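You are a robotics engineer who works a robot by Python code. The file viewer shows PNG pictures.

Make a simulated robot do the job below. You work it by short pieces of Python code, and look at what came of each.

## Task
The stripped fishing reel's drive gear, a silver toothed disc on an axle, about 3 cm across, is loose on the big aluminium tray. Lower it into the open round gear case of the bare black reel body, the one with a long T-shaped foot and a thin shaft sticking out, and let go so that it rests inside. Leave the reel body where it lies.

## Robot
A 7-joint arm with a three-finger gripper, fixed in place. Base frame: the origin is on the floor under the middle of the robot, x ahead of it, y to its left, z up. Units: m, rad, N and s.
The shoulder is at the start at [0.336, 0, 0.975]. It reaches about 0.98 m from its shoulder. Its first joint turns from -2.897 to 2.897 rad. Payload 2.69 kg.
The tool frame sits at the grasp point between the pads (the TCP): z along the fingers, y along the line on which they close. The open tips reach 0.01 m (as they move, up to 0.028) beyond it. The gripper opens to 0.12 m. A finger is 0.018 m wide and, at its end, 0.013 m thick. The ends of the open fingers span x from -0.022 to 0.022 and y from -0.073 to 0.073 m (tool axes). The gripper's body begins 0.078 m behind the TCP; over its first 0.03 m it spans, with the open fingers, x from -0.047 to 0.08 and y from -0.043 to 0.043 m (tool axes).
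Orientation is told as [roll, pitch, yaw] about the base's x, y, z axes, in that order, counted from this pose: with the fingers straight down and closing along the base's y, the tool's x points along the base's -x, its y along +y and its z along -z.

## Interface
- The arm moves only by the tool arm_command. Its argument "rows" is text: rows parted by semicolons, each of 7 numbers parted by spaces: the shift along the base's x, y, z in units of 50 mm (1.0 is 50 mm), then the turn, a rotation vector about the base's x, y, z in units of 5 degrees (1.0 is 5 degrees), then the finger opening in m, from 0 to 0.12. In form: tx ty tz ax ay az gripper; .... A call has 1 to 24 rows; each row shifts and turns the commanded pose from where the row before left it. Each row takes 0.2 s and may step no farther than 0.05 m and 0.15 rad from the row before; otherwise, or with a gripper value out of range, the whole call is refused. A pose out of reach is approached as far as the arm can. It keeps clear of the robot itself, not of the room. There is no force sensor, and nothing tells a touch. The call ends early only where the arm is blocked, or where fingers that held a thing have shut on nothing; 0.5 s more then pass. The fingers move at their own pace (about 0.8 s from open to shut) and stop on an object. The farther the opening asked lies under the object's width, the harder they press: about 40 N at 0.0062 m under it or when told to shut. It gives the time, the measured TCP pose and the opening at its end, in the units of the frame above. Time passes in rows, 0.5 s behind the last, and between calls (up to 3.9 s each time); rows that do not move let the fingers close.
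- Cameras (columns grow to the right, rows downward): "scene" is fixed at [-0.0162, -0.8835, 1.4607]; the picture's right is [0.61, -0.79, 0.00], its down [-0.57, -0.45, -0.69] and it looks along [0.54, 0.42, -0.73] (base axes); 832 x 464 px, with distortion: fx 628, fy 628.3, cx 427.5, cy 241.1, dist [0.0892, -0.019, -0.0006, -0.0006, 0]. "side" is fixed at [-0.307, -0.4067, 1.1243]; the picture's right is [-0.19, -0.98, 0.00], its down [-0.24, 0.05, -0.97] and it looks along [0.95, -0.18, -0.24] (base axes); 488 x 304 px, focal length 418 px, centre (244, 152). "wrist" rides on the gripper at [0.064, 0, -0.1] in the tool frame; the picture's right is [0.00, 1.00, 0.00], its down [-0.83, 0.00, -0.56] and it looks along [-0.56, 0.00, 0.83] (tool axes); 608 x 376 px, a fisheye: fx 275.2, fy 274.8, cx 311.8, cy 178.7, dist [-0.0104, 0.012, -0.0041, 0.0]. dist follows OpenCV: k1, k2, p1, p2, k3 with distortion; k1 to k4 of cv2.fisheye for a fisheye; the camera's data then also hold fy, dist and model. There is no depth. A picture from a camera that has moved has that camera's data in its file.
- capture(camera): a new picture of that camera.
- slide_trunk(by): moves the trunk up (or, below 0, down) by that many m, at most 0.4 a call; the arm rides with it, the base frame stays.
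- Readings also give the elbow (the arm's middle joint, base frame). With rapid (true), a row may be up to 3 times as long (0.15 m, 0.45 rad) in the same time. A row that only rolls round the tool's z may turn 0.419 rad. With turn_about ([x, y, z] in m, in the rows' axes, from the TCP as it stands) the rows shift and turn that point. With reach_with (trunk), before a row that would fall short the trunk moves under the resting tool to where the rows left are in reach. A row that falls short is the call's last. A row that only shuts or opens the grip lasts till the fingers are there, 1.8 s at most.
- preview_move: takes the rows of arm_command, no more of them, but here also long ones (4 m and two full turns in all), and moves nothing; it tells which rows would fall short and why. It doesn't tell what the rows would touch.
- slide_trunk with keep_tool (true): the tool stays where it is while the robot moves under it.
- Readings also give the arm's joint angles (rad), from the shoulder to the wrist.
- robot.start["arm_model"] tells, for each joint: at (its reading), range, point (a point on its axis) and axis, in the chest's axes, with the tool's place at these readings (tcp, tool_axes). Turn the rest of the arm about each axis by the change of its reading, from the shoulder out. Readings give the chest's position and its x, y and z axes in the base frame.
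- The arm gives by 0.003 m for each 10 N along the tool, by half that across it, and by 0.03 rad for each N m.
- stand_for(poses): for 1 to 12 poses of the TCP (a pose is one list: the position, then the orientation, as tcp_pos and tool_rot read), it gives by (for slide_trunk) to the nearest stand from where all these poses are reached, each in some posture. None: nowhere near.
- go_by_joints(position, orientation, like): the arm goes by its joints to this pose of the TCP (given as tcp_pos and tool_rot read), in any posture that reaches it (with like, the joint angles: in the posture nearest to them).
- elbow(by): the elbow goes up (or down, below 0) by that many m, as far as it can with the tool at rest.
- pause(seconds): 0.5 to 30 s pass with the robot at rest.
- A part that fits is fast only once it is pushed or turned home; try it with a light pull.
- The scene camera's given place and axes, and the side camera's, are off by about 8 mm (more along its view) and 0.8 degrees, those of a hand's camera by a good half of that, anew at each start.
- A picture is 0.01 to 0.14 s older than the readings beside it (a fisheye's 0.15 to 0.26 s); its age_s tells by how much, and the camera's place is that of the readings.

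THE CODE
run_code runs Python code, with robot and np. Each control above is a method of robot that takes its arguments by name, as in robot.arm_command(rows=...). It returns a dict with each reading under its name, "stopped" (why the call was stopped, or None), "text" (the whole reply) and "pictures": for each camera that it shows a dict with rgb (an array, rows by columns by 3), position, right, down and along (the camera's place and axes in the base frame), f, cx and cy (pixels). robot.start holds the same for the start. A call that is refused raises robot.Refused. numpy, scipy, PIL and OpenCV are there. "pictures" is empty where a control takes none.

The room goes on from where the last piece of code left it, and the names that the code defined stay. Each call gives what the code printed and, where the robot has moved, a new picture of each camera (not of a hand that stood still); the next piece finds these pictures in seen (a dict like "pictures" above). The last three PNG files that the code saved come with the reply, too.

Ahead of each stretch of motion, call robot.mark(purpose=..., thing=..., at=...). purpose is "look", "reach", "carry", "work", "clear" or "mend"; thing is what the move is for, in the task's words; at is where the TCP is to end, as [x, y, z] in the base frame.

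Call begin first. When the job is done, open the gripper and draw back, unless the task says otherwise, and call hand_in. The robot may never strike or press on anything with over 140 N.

Request:
begin()

```text
The code runs in /workdir/runs/start0.
time_s: 0.0
tcp_pos: [0.4518, -0.304, 1.0122]
tool_rot: [0.001, -0.002, -0.002]
opening: 0.1202
joint angles: [0.878, -0.113, -0.298, 2.138, -0.037, 1.114, -1.159]
elbow: [0.3197, 0.0001, 1.3677]
trunk travel left (down, up): [-0.271, 0.315]
chest position: [0.3374, 0.0002, 0.9739]
chest axes: [[1.0, 0.0002, -0.0009], [-0.0002, 1.0, 0.0002], [0.0009, -0.0002, 1.0]]
at 0 s; pictures: scene, wrist, side
```

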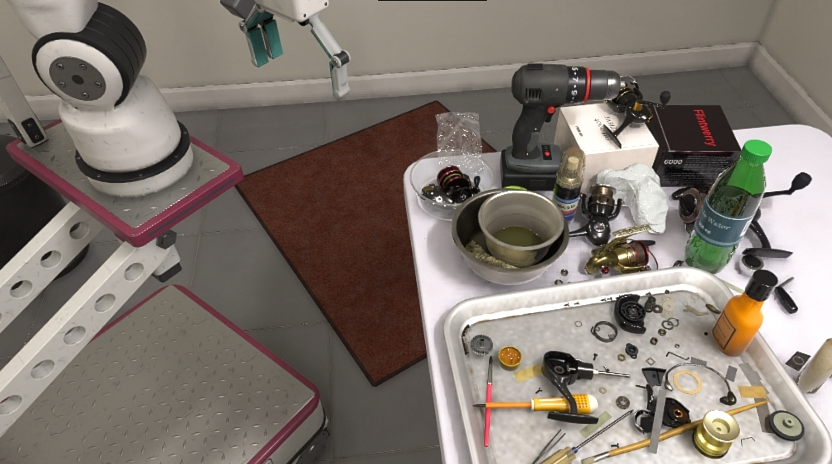

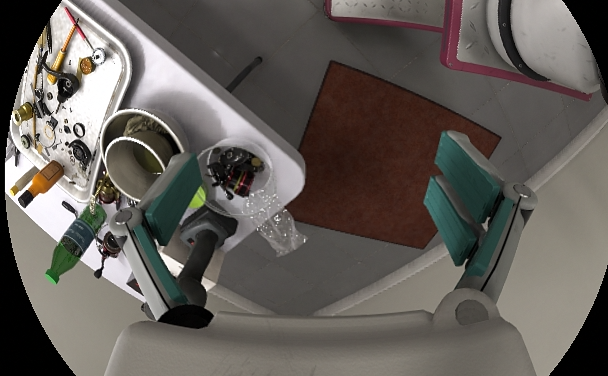

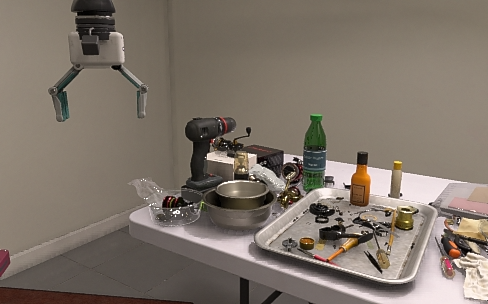

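```python
from PIL import Image
import cv2
s=robot.start
print({k:v for k,v in s.items() if k not in('pictures',)})
for k,p in s['pictures'].items():
    print(k,{a:b for a,b in p.items() if a!='rgb'})
def crop(p,box,sc,name):
    im=Image.fromarray(p['rgb'] if isinstance(p,dict) else p).crop(box)
    im=im.resize((int(im.width*sc),int(im.height*sc)),Image.BICUBIC); im.save(name)
crop(s['pictures']['scene'],(440,280,680,464),5,'a.png')
crop(s['pictures']['side'],(250,180,440,290),6,'b.png')
crop(s['pictures']['wrist'],(10,0,150,150),6,'c.png')
```

```text
{'stopped': None, 'text': 'time_s: 0.0\ntcp_pos: [0.4518, -0.304, 1.0122]\ntool_rot: [0.001, -0.002, -0.002]\nopening: 0.1202\njoint angles: [0.878, -0.113, -0.298, 2.138, -0.037, 1.114, -1.159]\nelbow: [0.3197, 0.0001, 1.3677]\ntrunk travel left (down, up): [-0.271, 0.315]\nchest position: [0.3374, 0.0002, 0.9739]\nchest axes: [[1.0, 0.0002, -0.0009], [-0.0002, 1.0, 0.0002], [0.0009, -0.0002, 1.0]]', 'time_s': 0.0, 'tcp_pos': [0.4518, -0.304, 1.0122], 'tool_rot': [0.001, -0.002, -0.002], 'opening': 0.1202, 'joint angles': [0.878, -0.113, -0.298, 2.138, -0.037, 1.114, -1.159], 'elbow': [0.3197, 0.0001, 1.3677], 'trunk travel left (down, up)': [-0.271, 0.315], 'chest position': [0.3374, 0.0002, 0.9739], 'chest axes': [[1.0, 0.0002, -0.0009], [-0.0002, 1.0, 0.0002], [0.0009, -0.0002, 1.0]], 'arm_model': {'at': [0.8786, -0.11362, -0.29915, 2.13785, -0.03718, 1.11265, -1.1596], 'range': [[-2.86234, 2.86234], [-1.46608, 2.05949], [-2.56563, 2.56563], [0.03491, 2.56563], [-2.86234, 2.86234], [-2.00713, 2.00713], [-3.00197, 3.00197]], 'point': [[-0.0007, 0.0002, -0.1563], [-0.0009, 0.0002, 0.0015], [-0.0095, 0.0105, 0.1184], [-0.015, -0.0009, 0.3954], [0.0304, -0.1086, 0.3807], [0.1153, -0.303, 0.2763], [0.1154, -0.303, 0.2063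]], 'axis': [[0.0009, -0.0002, -1.0], [0.7699, 0.6382, 0.0006], [-0.0733, 0.0875, 0.9935], [0.9225, 0.3844, 0.0342], [0.359, -0.8222, -0.4418], [0.9166, 0.3998, 0.0008], [0.0009, -0.0002, -1.0]], 'slides': [False, False, False, False, False, False, False], 'tcp': [0.1155, -0.3031, 0.0409], 'tool_axes': [[-1.0, -0.0001, -0.0009], [-0.0001, 1.0, -0.0002], [0.0009, -0.0002, -1.0]]}}
scene {'position': array([-0.0162, -0.8835,  1.4607]), 'right': array([ 0.6127, -0.7903,  0.    ]), 'down': array([-0.5747, -0.4455, -0.6864]), 'along': array([ 0.5425,  0.4206, -0.7272]), 'f': 628.0, 'cx': 427.5, 'cy': 241.1, 'fy': 628.3, 'dist': array([ 0.0892, -0.019 , -0.0006, -0.0006,  0.    ]), 'model': 'radial', 'age_s': 0.076}
wrist {'position': array([ 0.3887, -0.3029,  1.1121]), 'right': array([-4.6e-03,  1.0e+00,  2.0e-04]), 'down': array([0.8313, 0.0037, 0.5558]), 'along': array([ 0.5558,  0.0028, -0.8313]), 'f': 275.2, 'cx': 311.8, 'cy': 178.7, 'fy': 274.8, 'dist': array([-0.0104,  0.012 , -0.0041,  0.    ]), 'model': 'fisheye', 'age_s': 0.177}
side {'position': array([-0.307 , -0.4067,  1.1243]), 'right': array([-0.1884, -0.9821,  0.    ]), 'down': array([-0.2358,  0.0452, -0.9708]), 'along': array([ 0.9534, -0.1829, -0.2401]), 'f': 417.6, 'cx': 244.0, 'cy': 152.0, 'age_s': 0.095}
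at 0 s; pictures: a.png, b.png, c.png
```

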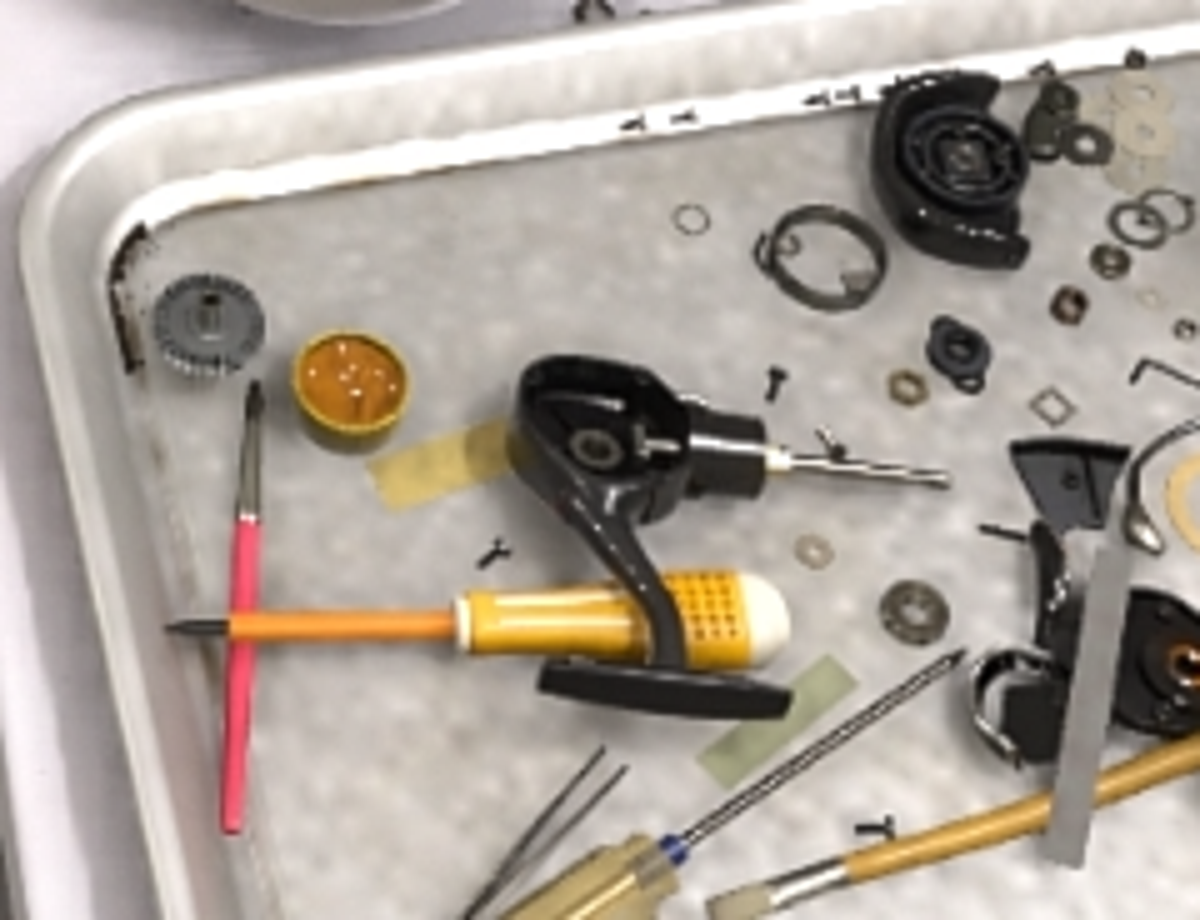

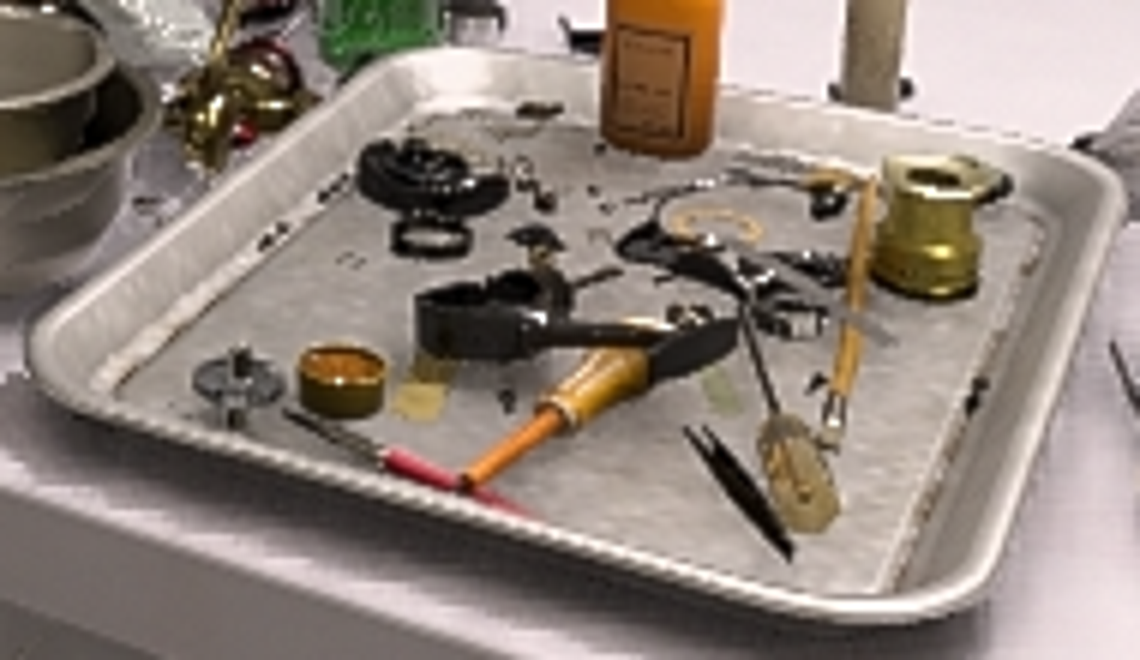

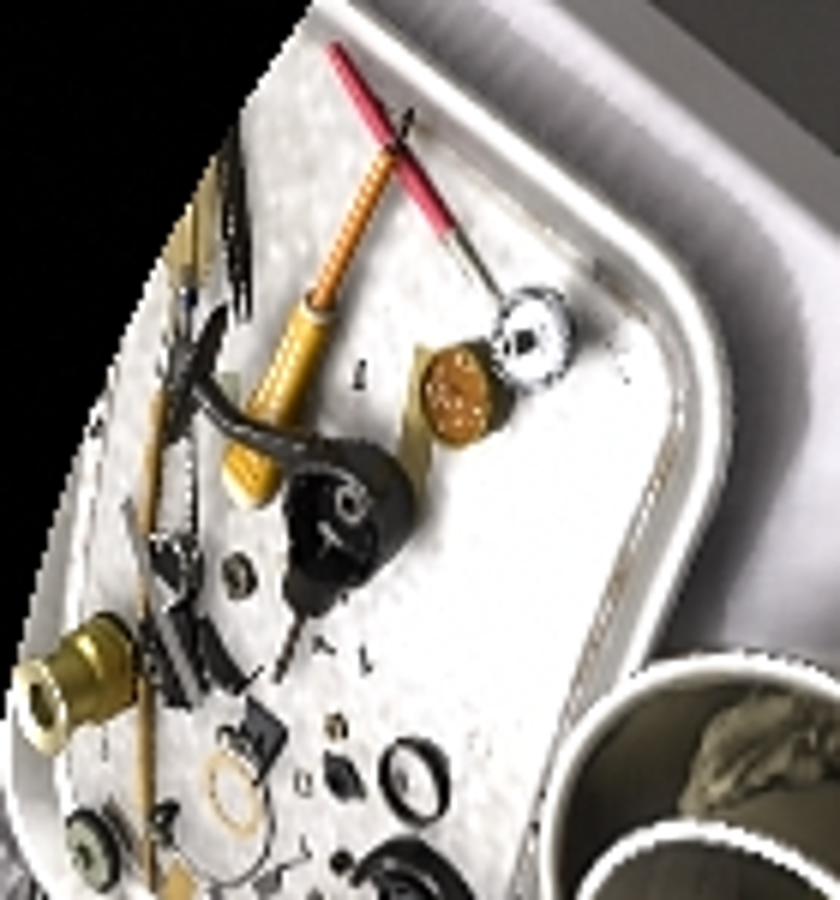

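```python
def ray(p,uv):
    K=np.array([[p['f'],0,p['cx']],[0,p.get('fy',p['f']),p['cy']],[0,0,1.]])
    pt=np.array(uv,float).reshape(1,1,2)
    m=p.get('model')
    if m=='fisheye': n=cv2.fisheye.undistortPoints(pt,K,np.array(p['dist'],float)).ravel()
    elif m=='radial': n=cv2.undistortPoints(pt,K,np.array(p['dist'],float)).ravel()
    else: n=np.array([(uv[0]-p['cx'])/p['f'],(uv[1]-p['cy'])/p['f']])
    d=n[0]*np.array(p['right'])+n[1]*np.array(p['down'])+np.array(p['along'])
    return np.array(p['position'],float),d/np.linalg.norm(d)
def proj(p,X):
    X=np.atleast_2d(np.array(X,float))-np.array(p['position'])
    R=np.array([p['right'],p['down'],p['along']],float)
    c=X@R.T
    K=np.array([[p['f'],0,p['cx']],[0,p.get('fy',p['f']),p['cy']],[0,0,1.]])
    m=p.get('model')
    if m=='fisheye': u=cv2.fisheye.projectPoints(c.reshape(-1,1,3),np.zeros(3),np.zeros(3),K,np.array(p['dist'],float))[0]
    else: u=cv2.projectPoints(c.reshape(-1,1,3),np.zeros(3),np.zeros(3),K,np.array(p.get('dist',np.zeros(5)),float))[0]
    return u.reshape(-1,2)
def tri(rs):
    A=np.zeros((3,3));b=np.zeros(3)
    for o,d in rs:
        M=np.eye(3)-np.outer(d,d);A+=M;b+=M@o
    X=np.linalg.solve(A,b)
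    return X,[np.linalg.norm(np.cross(X-o,d)) for o,d in rs]
def atz(p,uv,z):
    o,d=ray(p,uv); return o+d*(z-o[2])/d[2]
P0=s['pictures']
sc=lambda x,y:(440+x/5-.5,280+y/5-.5)
sd=lambda x,y:(250+x/6-.5,180+y/6-.5)
wr=lambda x,y:(10+x/6-.5,0+y/6-.5)
pts={'geartop':((210,298),(240,352),(518,346)),
'geardisc':((209,324),(238,378),(535,338)),
'grease':((351,380),(342,360),(452,395)),
'shafttip':((948,480),(620,271),(279,681)),
'screwtip':((168,628),(463,487),(412,108)),
'spool':(None,(935,178),(40,708)),
'ring':((822,255),(432,232),(412,782))}
for k,(a,b,c) in pts.items():
    rs=[]
    if a: rs.append(ray(P0['scene'],sc(*a)))
    rs+= [ray(P0['side'],sd(*b)),ray(P0['wrist'],wr(*c))]
    X,e=tri(rs); print(k,X.round(4),np.round(e,4), tri(rs[:2])[0].round(4), tri([rs[0],rs[-1]])[0].round(4))
crop(P0['scene'],(460,325,530,375),16,'a.png')
crop(P0['scene'],(530,340,640,430),10,'b.png')
crop(P0['side'],(275,215,385,265),11,'c.png')
```

```text
geartop [ 0.4069 -0.6382  0.7619] [0.0076 0.0073 0.0072] [ 0.4129 -0.6403  0.761 ] [ 0.4063 -0.6422  0.7545]
geardisc [ 0.4062 -0.6388  0.7528] [0.0082 0.0081 0.0066] [ 0.4126 -0.6407  0.7513] [ 0.4054 -0.6436  0.7451]
grease [ 0.4155 -0.6777  0.7512] [0.0083 0.0084 0.007 ] [ 0.4223 -0.6798  0.7495] [ 0.4146 -0.683   0.7436]
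shafttip [ 0.4916 -0.8133  0.7393] [0.0077 0.0085 0.0076] [ 0.5    -0.816   0.7372] [ 0.4912 -0.8193  0.7327]
screwtip [ 0.3295 -0.6818  0.7485] [0.0065 0.0078 0.0077] [ 0.3308 -0.6848  0.7522] [ 0.3284 -0.6845  0.7394]
spool [ 0.4625 -0.9098  0.783 ] [0.0032 0.0032] [ 0.4625 -0.9098  0.783 ] [ 0.4625 -0.9098  0.783 ]
ring [ 0.5345 -0.7558  0.741 ] [0.0078 0.0087 0.0081] [ 0.543  -0.7581  0.7394] [ 0.5349 -0.7615  0.7334]
at 0 s; pictures: a.png, b.png, c.png
```

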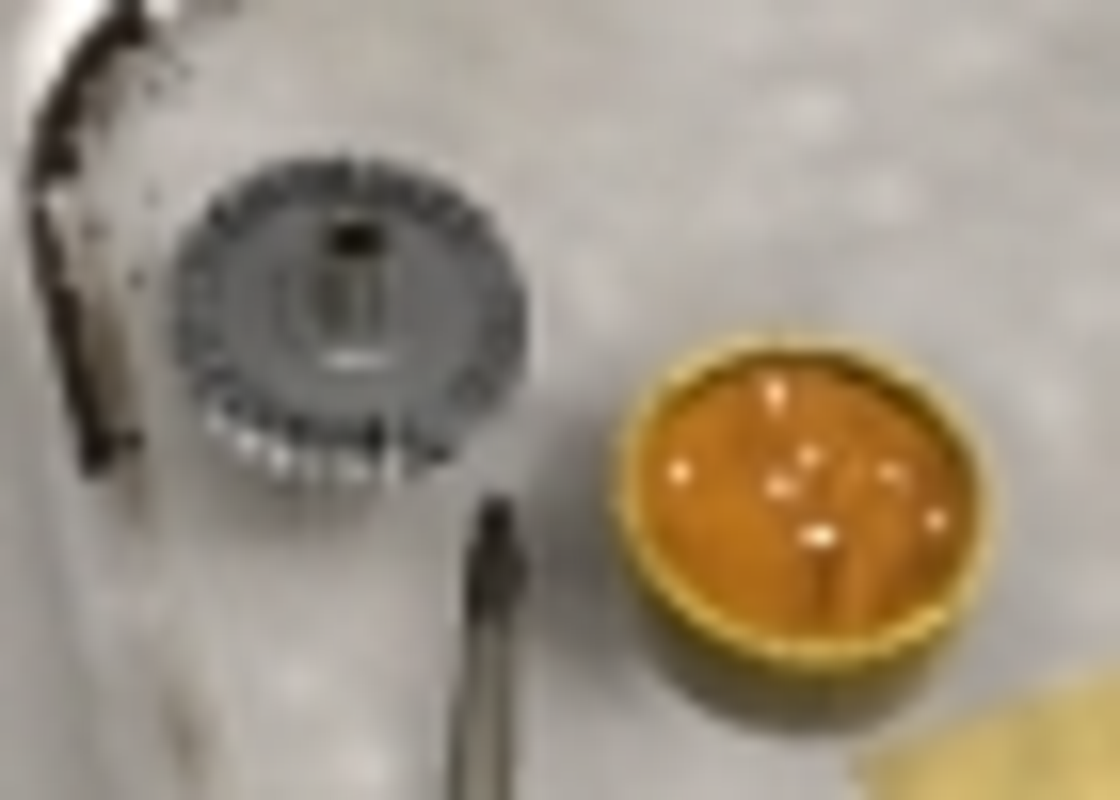

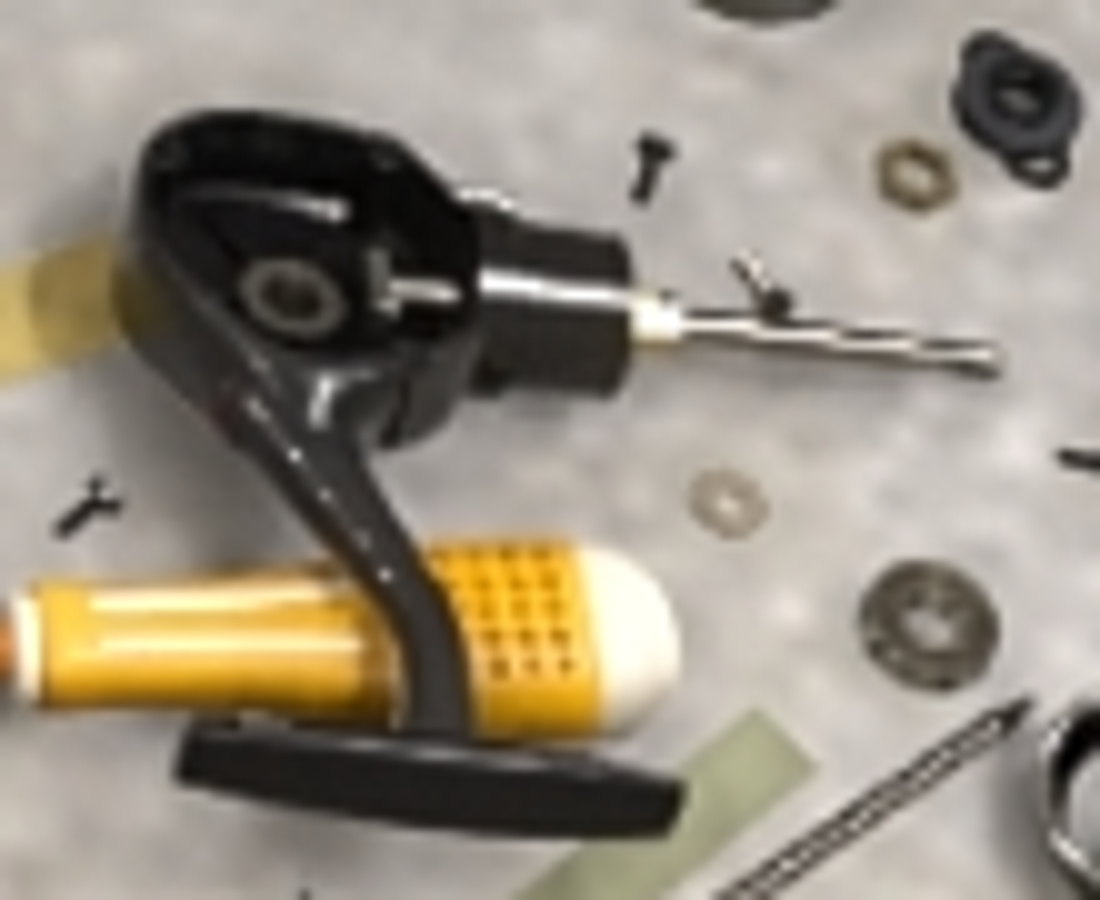

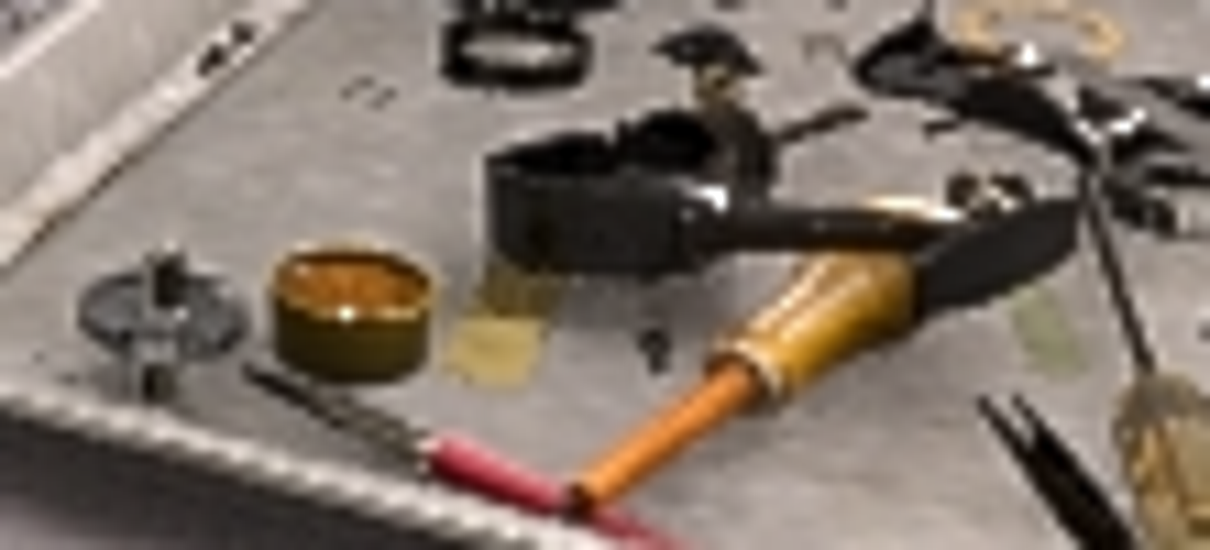

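```python
def ortho(p,z,x0,x1,y0,y1,res,grid=0.02):
    xs=np.arange(x1,x0,-res);ys=np.arange(y1,y0,-res)
    X,Y=np.meshgrid(xs,ys,indexing='ij')
    u=proj(p,np.stack([X.ravel(),Y.ravel(),np.full(X.size,z)],1)).reshape(X.shape+(2,)).astype(np.float32)
    im=cv2.remap(p['rgb'],u[...,0],u[...,1],cv2.INTER_CUBIC)
    if grid:
        for x in np.arange(np.ceil(x0/grid)*grid,x1,grid):
            r=int(round((x1-x)/res)); cv2.line(im,(0,r),(12,r),(255,0,0),1); cv2.putText(im,'%.3f'%x,(14,r+4),0,0.4,(255,0,0),1)
            for y in np.arange(np.ceil(y0/grid)*grid,y1,grid):
                c=int(round((y1-y)/res)); cv2.circle(im,(c,r),1,(0,255,0),-1)
        for y in np.arange(np.ceil(y0/grid)*grid,y1,grid):
            c=int(round((y1-y)/res)); cv2.line(im,(c,0),(c,12),(255,0,0),1); cv2.putText(im,'%.3f'%y,(c-22,24),0,0.4,(255,0,0),1)
    return im
Image.fromarray(ortho(P0['scene'],0.75,0.30,0.60,-0.88,-0.52,0.0003)).save('a.png')
a=Image.fromarray(P0['scene']['rgb']).crop((210,0,370,110)).resize((960,660),Image.BICUBIC)
b=Image.fromarray(P0['side']['rgb']).crop((35,0,165,132)).resize((650,660),Image.BICUBIC)
Image.fromarray(np.hstack([a,b])).save('b.png')
crop(P0['wrist'],(90,110,560,376),3,'c.png')
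```

```text
at 0 s; pictures: a.png, b.png, c.png
```

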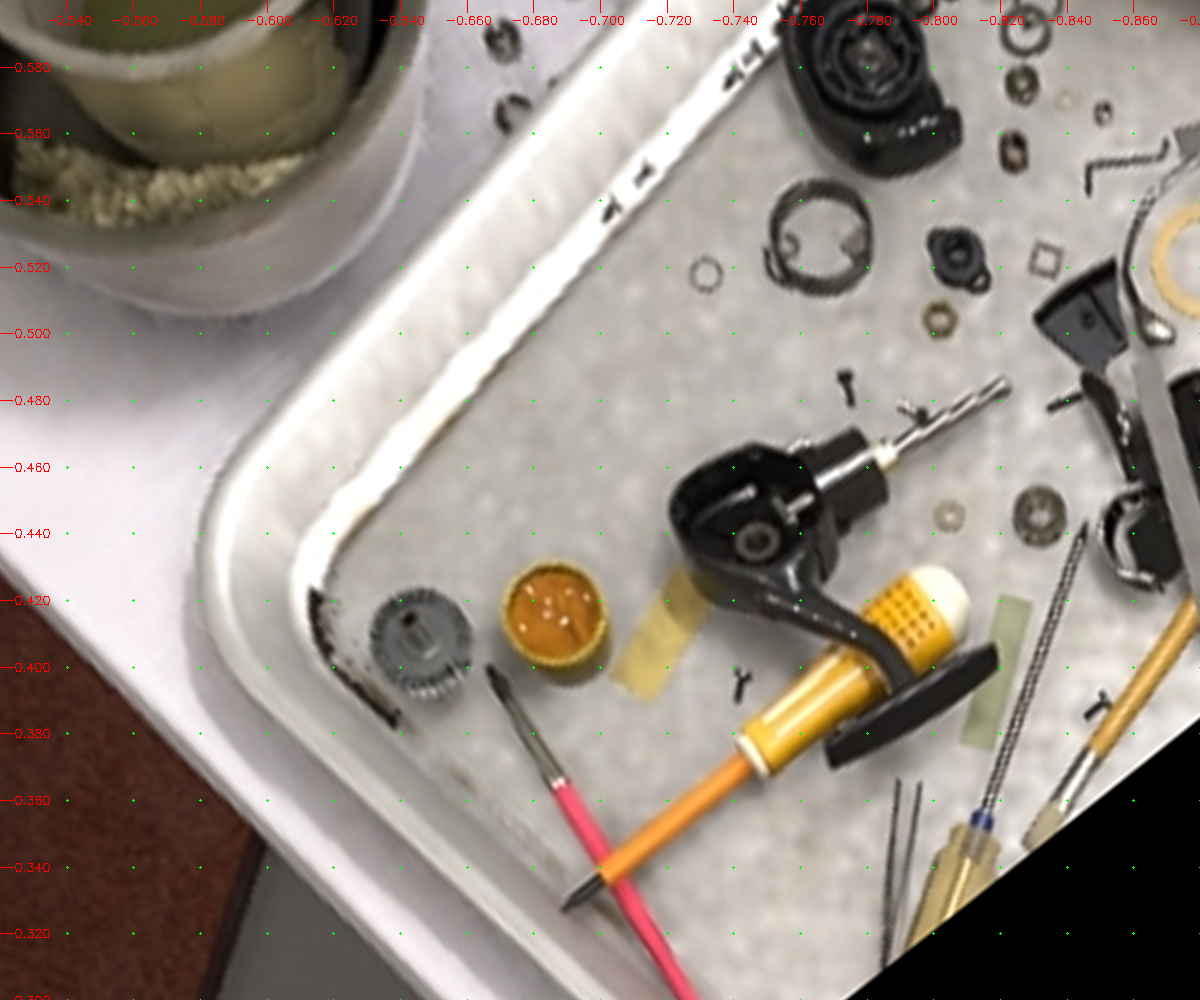

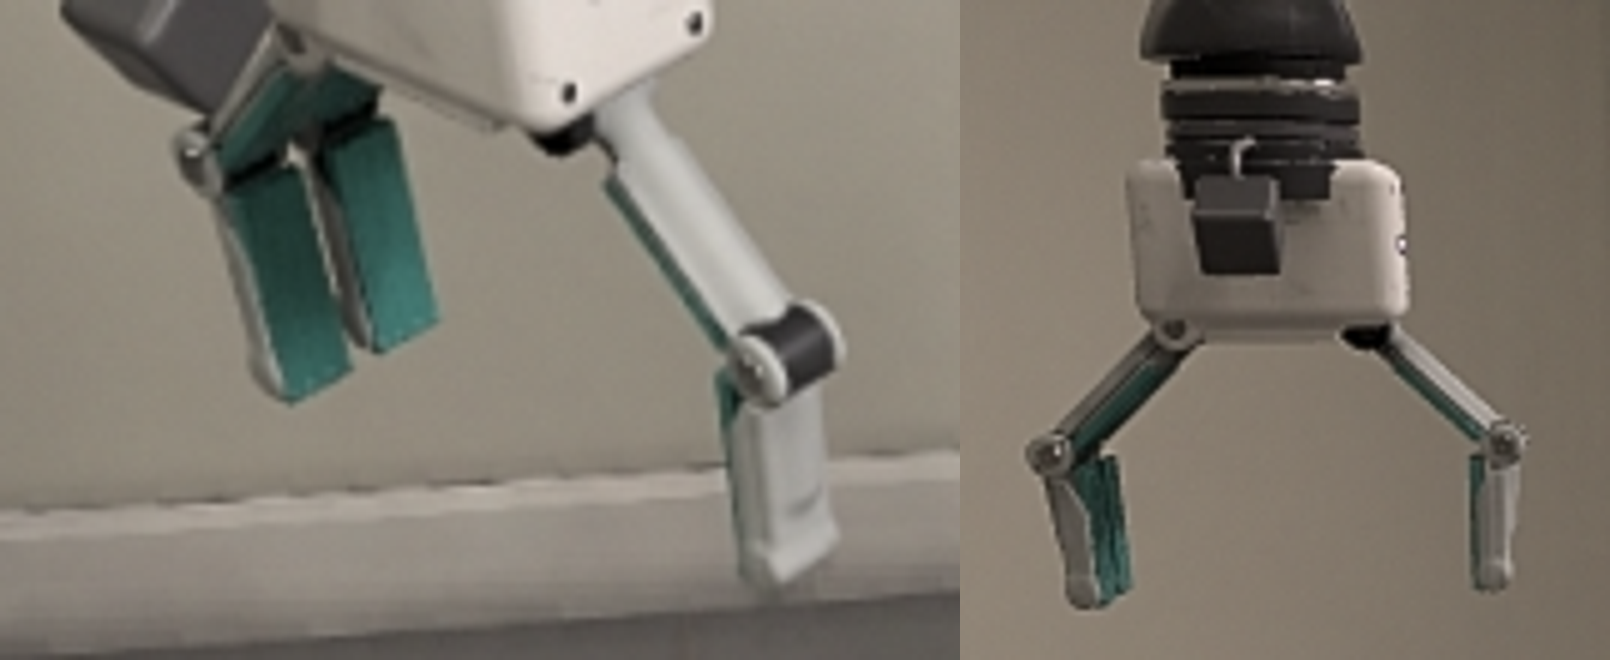

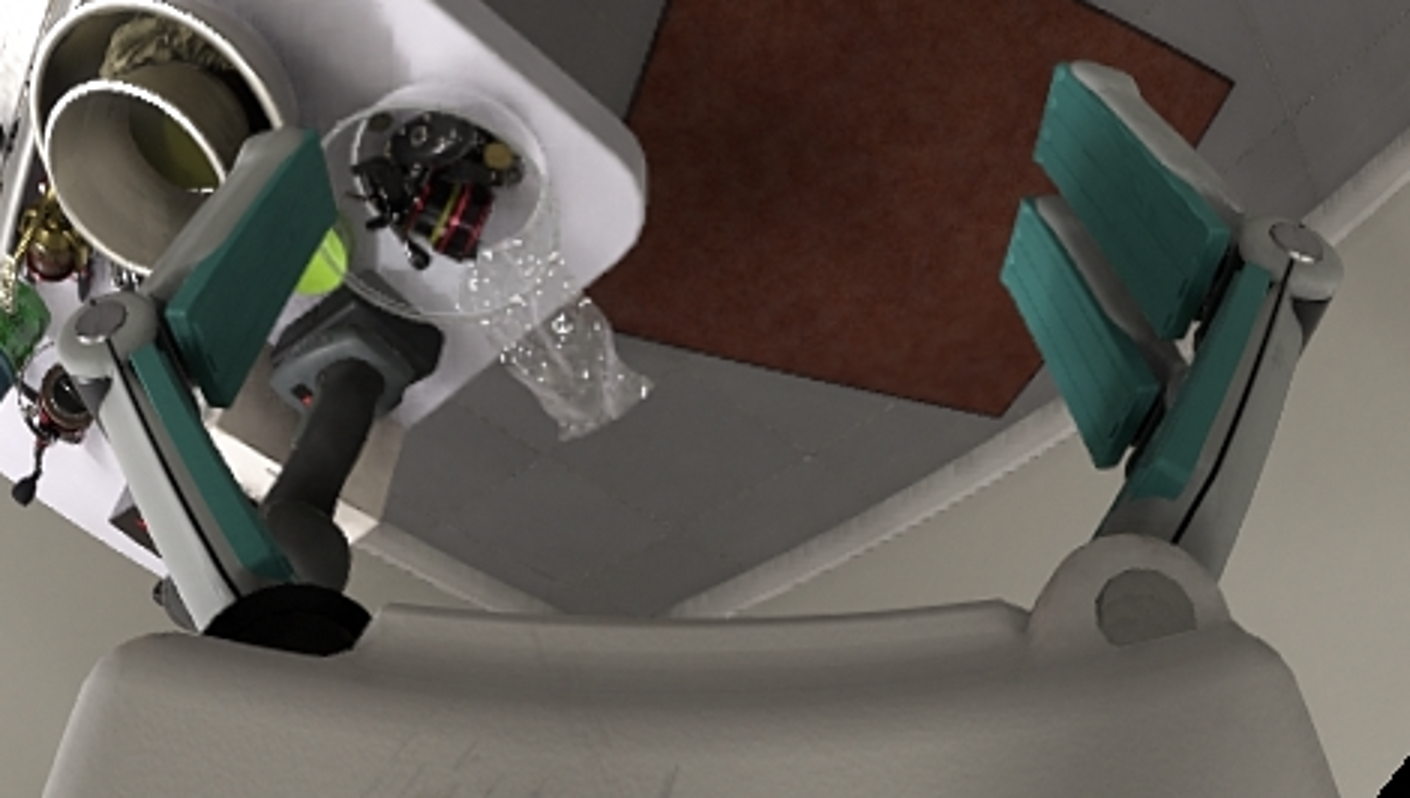

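```python
from scipy.spatial.transform import Rotation as Rot
R0=np.diag([-1.,1,-1])
def Rtool(rpy): return Rot.from_euler('xyz',rpy).as_matrix()@R0
last=s
def plan(p0,r0,g0,p1,r1,g1,n,ease=True):
    t=np.linspace(0,1,n+1)
    u=(t*t*(3-2*t)*0.7+0.3*t) if ease else t
    dp=np.array(p1)-np.array(p0)
    rv=(Rot.from_euler('xyz',r1)*Rot.from_euler('xyz',r0).inv()).as_rotvec()
    rows=[]
    for i in range(n):
        d=u[i+1]-u[i]
        rows.append(' '.join('%.5f'%v for v in list(dp*d/0.05)+list(np.degrees(rv*d)/5)+[g0+(g1-g0)*u[i+1]]))
    return '; '.join(rows)
log=[]
def go(p1,r1,g1,n,g0=None,**kw):
    global last
    rows=plan(last['tcp_pos'],last['tool_rot'],min(0.12,last['opening']) if g0 is None else g0,p1,r1,g1,n)
    last=robot.arm_command(rows=rows,**kw)
    print(last['text'],last['stopped'])
    return last
yaw=np.radians(-65)
tgt=[0.409,-0.641,0.885]
rows=plan(s['tcp_pos'],s['tool_rot'],0.12,tgt,[0,0,yaw],0.075,13)
pv=robot.preview_move(rows=rows+'; 0 0 -2.3 0 0 0 0.05; 0.6 -2.1 0.4 0 0 0 0.05')
print(pv['text'])
```

```text
would fall short: row 15 (row 15: the arm is stretched; short by 0.01 m and 0.0 rad; no clear posture reaches the last pose from here; it does with the tool turned by [-0.471, -0.227, 0.0] rad about the base axes; with reach_with the robot looks for a place from which the rows are in reach)
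at 0 s; pictures: scene, wrist, side
```

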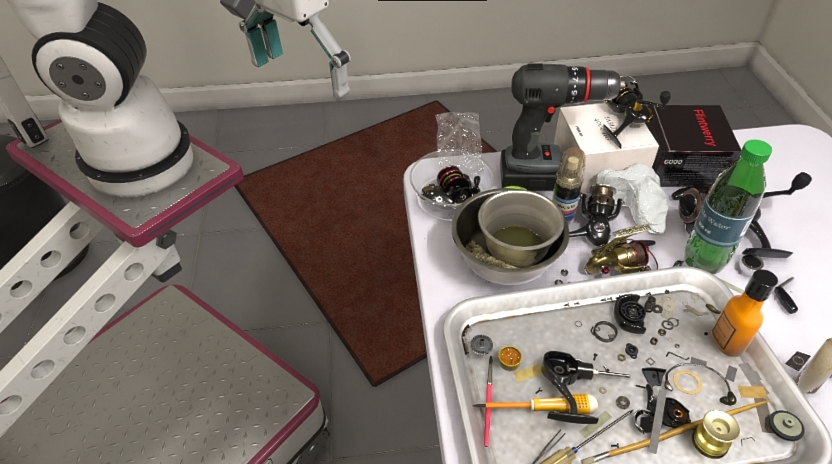

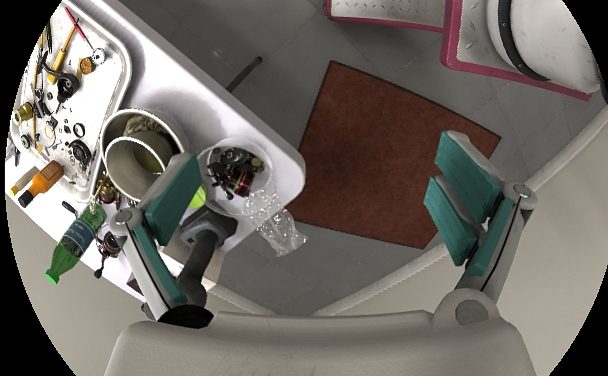

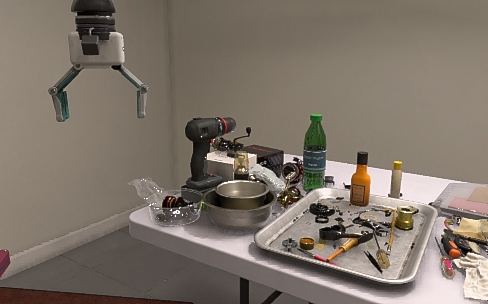

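```python
am=s['arm_model']
def fk(q,chest=None):
    T=np.eye(4);pts=[]
    for i in range(7):
        a=np.array(am['axis'][i]);a/=np.linalg.norm(a);p=np.array(am['point'][i])
        pts.append(T[:3,:3]@p+T[:3,3])
        R=Rot.from_rotvec(a*(q[i]-am['at'][i])).as_matrix()
        M=np.eye(4);M[:3,:3]=R;M[:3,3]=p-R@p
        T=T@M
    return T[:3,:3]@np.array(am['tcp'])+T[:3,3],T[:3,:3]@np.array(am['tool_axes']).T,np.array(pts)
for q4 in [0.035,0.1,0.2,0.3,0.4,0.5,0.6,0.8]:
    q=list(am['at']);q[3]=q4
    _,_,pp=fk(q);print(q4,np.linalg.norm(pp[5]-pp[1]).round(4))
for P in ([0.44,-0.745,0.785],[0.44,-0.735,0.785]):
  for lean in (0,3,5,8):
    r=robot.stand_for(poses=[P+[0,-np.radians(lean),yaw]])
    print(P,lean,Rtool([0,-np.radians(lean),yaw])[:,2].round(3),r['text'])
```

```text
0.035 0.7413
0.1 0.743
0.2 0.744
0.3 0.7433
0.4 0.7406
0.5 0.7362
0.6 0.7299
0.8 0.7118
[0.44, -0.745, 0.785] 0 [ 0.  0. -1.] by: None
[0.44, -0.745, 0.785] 3 [ 0.022 -0.047 -0.999] by: None
[0.44, -0.745, 0.785] 5 [ 0.037 -0.079 -0.996] by: None
[0.44, -0.745, 0.785] 8 [ 0.059 -0.126 -0.99 ] by: None
[0.44, -0.735, 0.785] 0 [ 0.  0. -1.] by: None
[0.44, -0.735, 0.785] 3 [ 0.022 -0.047 -0.999] by: None
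[0.44, -0.735, 0.785] 5 [ 0.037 -0.079 -0.996] by: None
[0.44, -0.735, 0.785] 8 [ 0.059 -0.126 -0.99 ] by: None
at 0 s; pictures: scene, wrist, side
```

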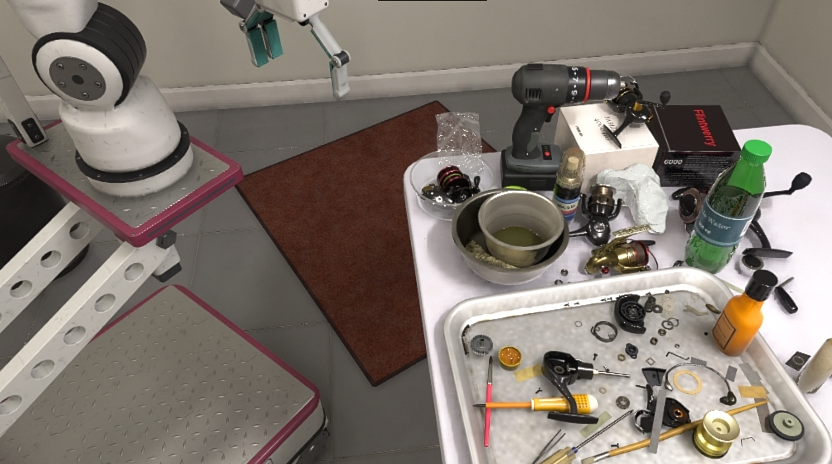

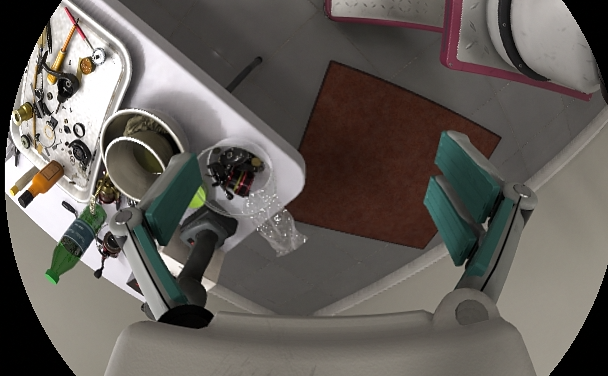

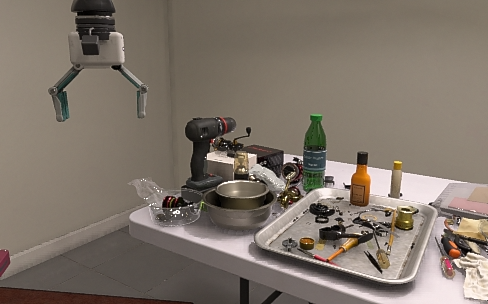

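```python
def pvw(poses):
    p,r=last['tcp_pos'],last['tool_rot'];rs=[]
    for P,Rr in poses:
        rs.append(plan(p,r,0.05,P,Rr,0.05,1));p,r=P,Rr
    return robot.preview_move(rows='; '.join(rs))['text']
for yw in (-65,-80):
 for lean in (0,2,4,6,8,10,14):
    r=[0,-np.radians(lean),np.radians(yw)]
    z=Rtool(r)[:,2]
    tip=lambda X:list(np.array(X)-0.027*z)
    print(yw,lean,pvw([(tip([0.409,-0.641,0.86]),r),(tip([0.409,-0.641,0.75]),r),(tip([0.409,-0.641,0.80]),r),(tip([0.44,-0.745,0.80]),r),(tip([0.44,-0.745,0.755]),r)])[:200])
for lean in (10,14,18,22,26,30):
    print(lean,robot.stand_for(poses=[[0.44,-0.74,0.785,0,-np.radians(lean),yaw]])['text'])
```

```text
-65 0 would fall short: row 4, 5 (row 4: the arm is stretched; short by 0.013 m and 0.0 rad; no clear posture reaches the last pose from here; it does with the tool turned by [-0.471, -0.227, 0.0] rad about
-65 2 would fall short: row 4 (row 4: the arm is stretched; short by 0.005 m and 0.0 rad; another posture of the arm reaches the last pose; with reach_with the robot looks for a place from which the rows ar
-65 4 every row is in reach
-65 6 every row is in reach
-65 8 every row is in reach
-65 10 every row is in reach
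-65 14 every row is in reach
-80 0 would fall short: row 4, 5 (row 4: the arm is stretched; short by 0.015 m and 0.0 rad; no clear posture reaches the last pose from here; it does with the tool turned by [-0.262, -0.052, 0.0] rad about
-80 2 would fall short: row 4 (row 4: the arm is stretched; short by 0.006 m and 0.0 rad; another posture of the arm reaches the last pose; with reach_with the robot looks for a place from which the rows ar
-80 4 every row is in reach
-80 6 every row is in reach
-80 8 every row is in reach
-80 10 every row is in reach
-80 14 every row is in reach
10 by: None
14 by: 0.0
18 by: 0.0
22 by: 0.0
26 by: 0.0
30 by: 0.0
at 0 s; pictures: scene, wrist, side
```

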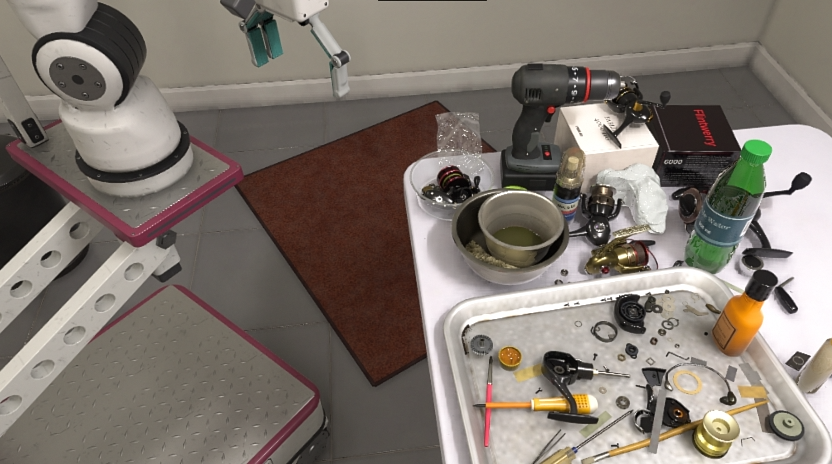

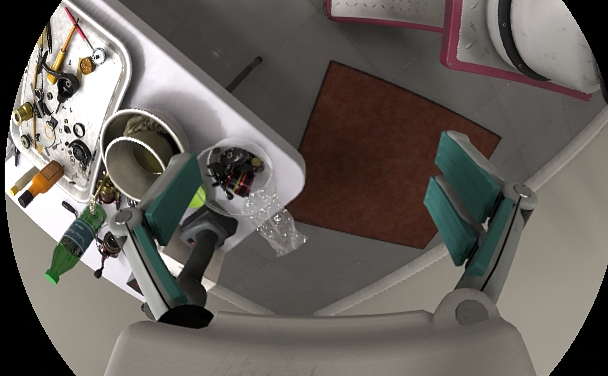

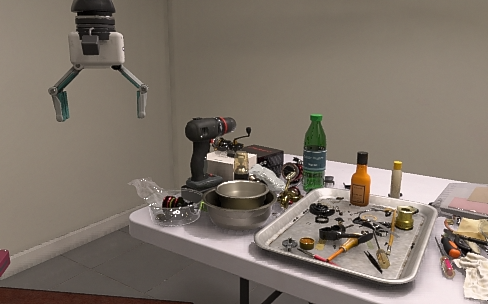

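```python
rA=[0,-np.radians(6),yaw]
tgt=[0.408,-0.638,0.875]
robot.mark(purpose="reach",thing="the drive gear",at=[0.408,-0.638,0.775])
r1=go(tgt,rA,0.075,13)
print(r1['pictures'].keys())
```

```text
time_s: 3.7
tcp_pos: [0.408, -0.6371, 0.8775]
tool_rot: [0.003, -0.1, -1.132]
opening: 0.0746
joint angles: [1.196, 0.782, -0.48, 1.318, 0.436, 1.045, -0.613]
elbow: [0.427, -0.2832, 1.2307]
joints allow a turn about the tool's z of: [4.014, -3.142]
trunk travel left (down, up): [-0.271, 0.315]
chest position: [0.3378, -0.0018, 0.9728]
chest axes: [[1.0, 0.0, -0.0009], [0.0, 1.0, 0.001], [0.0009, -0.001, 1.0]] None
dict_keys([])
at 4 s; pictures: scene, wrist, side
```

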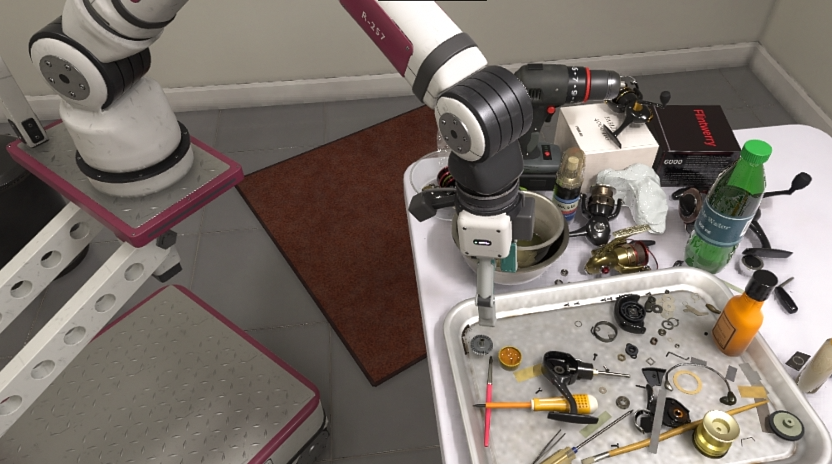

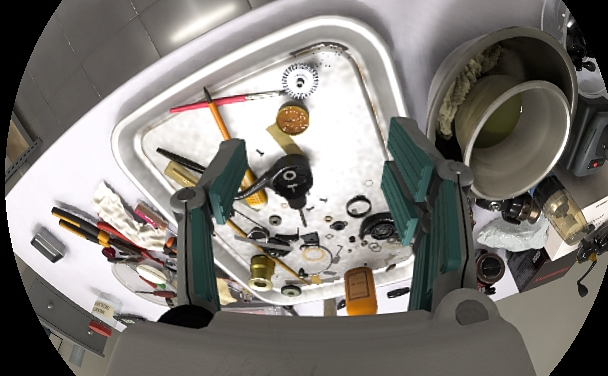

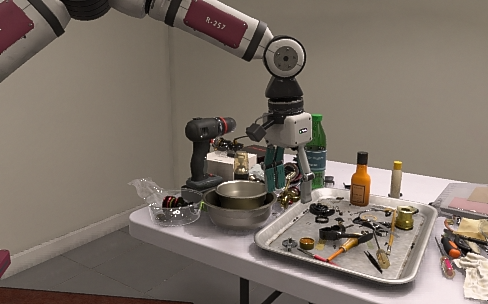

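```python
def grab(cam,n=6):
    rs=[robot.capture(camera=cam) for _ in range(n)]
    p=dict(rs[-1]['pictures'][cam])
    p['rgb']=np.mean([r['pictures'][cam]['rgb'].astype(float) for r in rs],0).round().astype(np.uint8)
    p['tcp']=rs[-1].get('tcp_pos');p['rot']=rs[-1].get('tool_rot');p['text']=rs[-1]['text']
    return p
P1={c:grab(c) for c in('wrist','scene','side')}
print({a:b for a,b in P1['wrist'].items() if a!='rgb'})
print({a:b for a,b in seen['wrist'].items() if a!='rgb'})
def gam(im,g): return (255*(im/255.)**g).astype(np.uint8)
crop(P1['wrist'],(255,40,345,145),10,'a.png')
crop(gam(P1['wrist']['rgb'],0.55),(230,140,330,235),11,'b.png')
crop(gam(P1['scene']['rgb'],0.55),(530,340,640,430),10,'c.png')
```

```text
{'position': array([ 0.3771, -0.5695,  0.97  ]), 'right': array([9.024e-01, 4.308e-01, 5.000e-04]), 'down': array([ 0.3316, -0.6951,  0.6379]), 'along': array([ 0.2751, -0.5754, -0.7702]), 'f': 275.2, 'cx': 311.8, 'cy': 178.7, 'fy': 274.8, 'dist': array([-0.0104,  0.012 , -0.0041,  0.    ]), 'model': 'fisheye', 'age_s': 0.185, 'tcp': None, 'rot': None, 'text': 'taken'}
{'position': array([ 0.3771, -0.5695,  0.97  ]), 'right': array([9.024e-01, 4.308e-01, 5.000e-04]), 'down': array([ 0.3316, -0.6951,  0.6379]), 'along': array([ 0.2751, -0.5754, -0.7702]), 'f': 275.2, 'cx': 311.8, 'cy': 178.7, 'fy': 274.8, 'dist': array([-0.0104,  0.012 , -0.0041,  0.    ]), 'model': 'fisheye', 'age_s': 0.185}
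at 4 s; pictures: a.png, b.png, c.png
```

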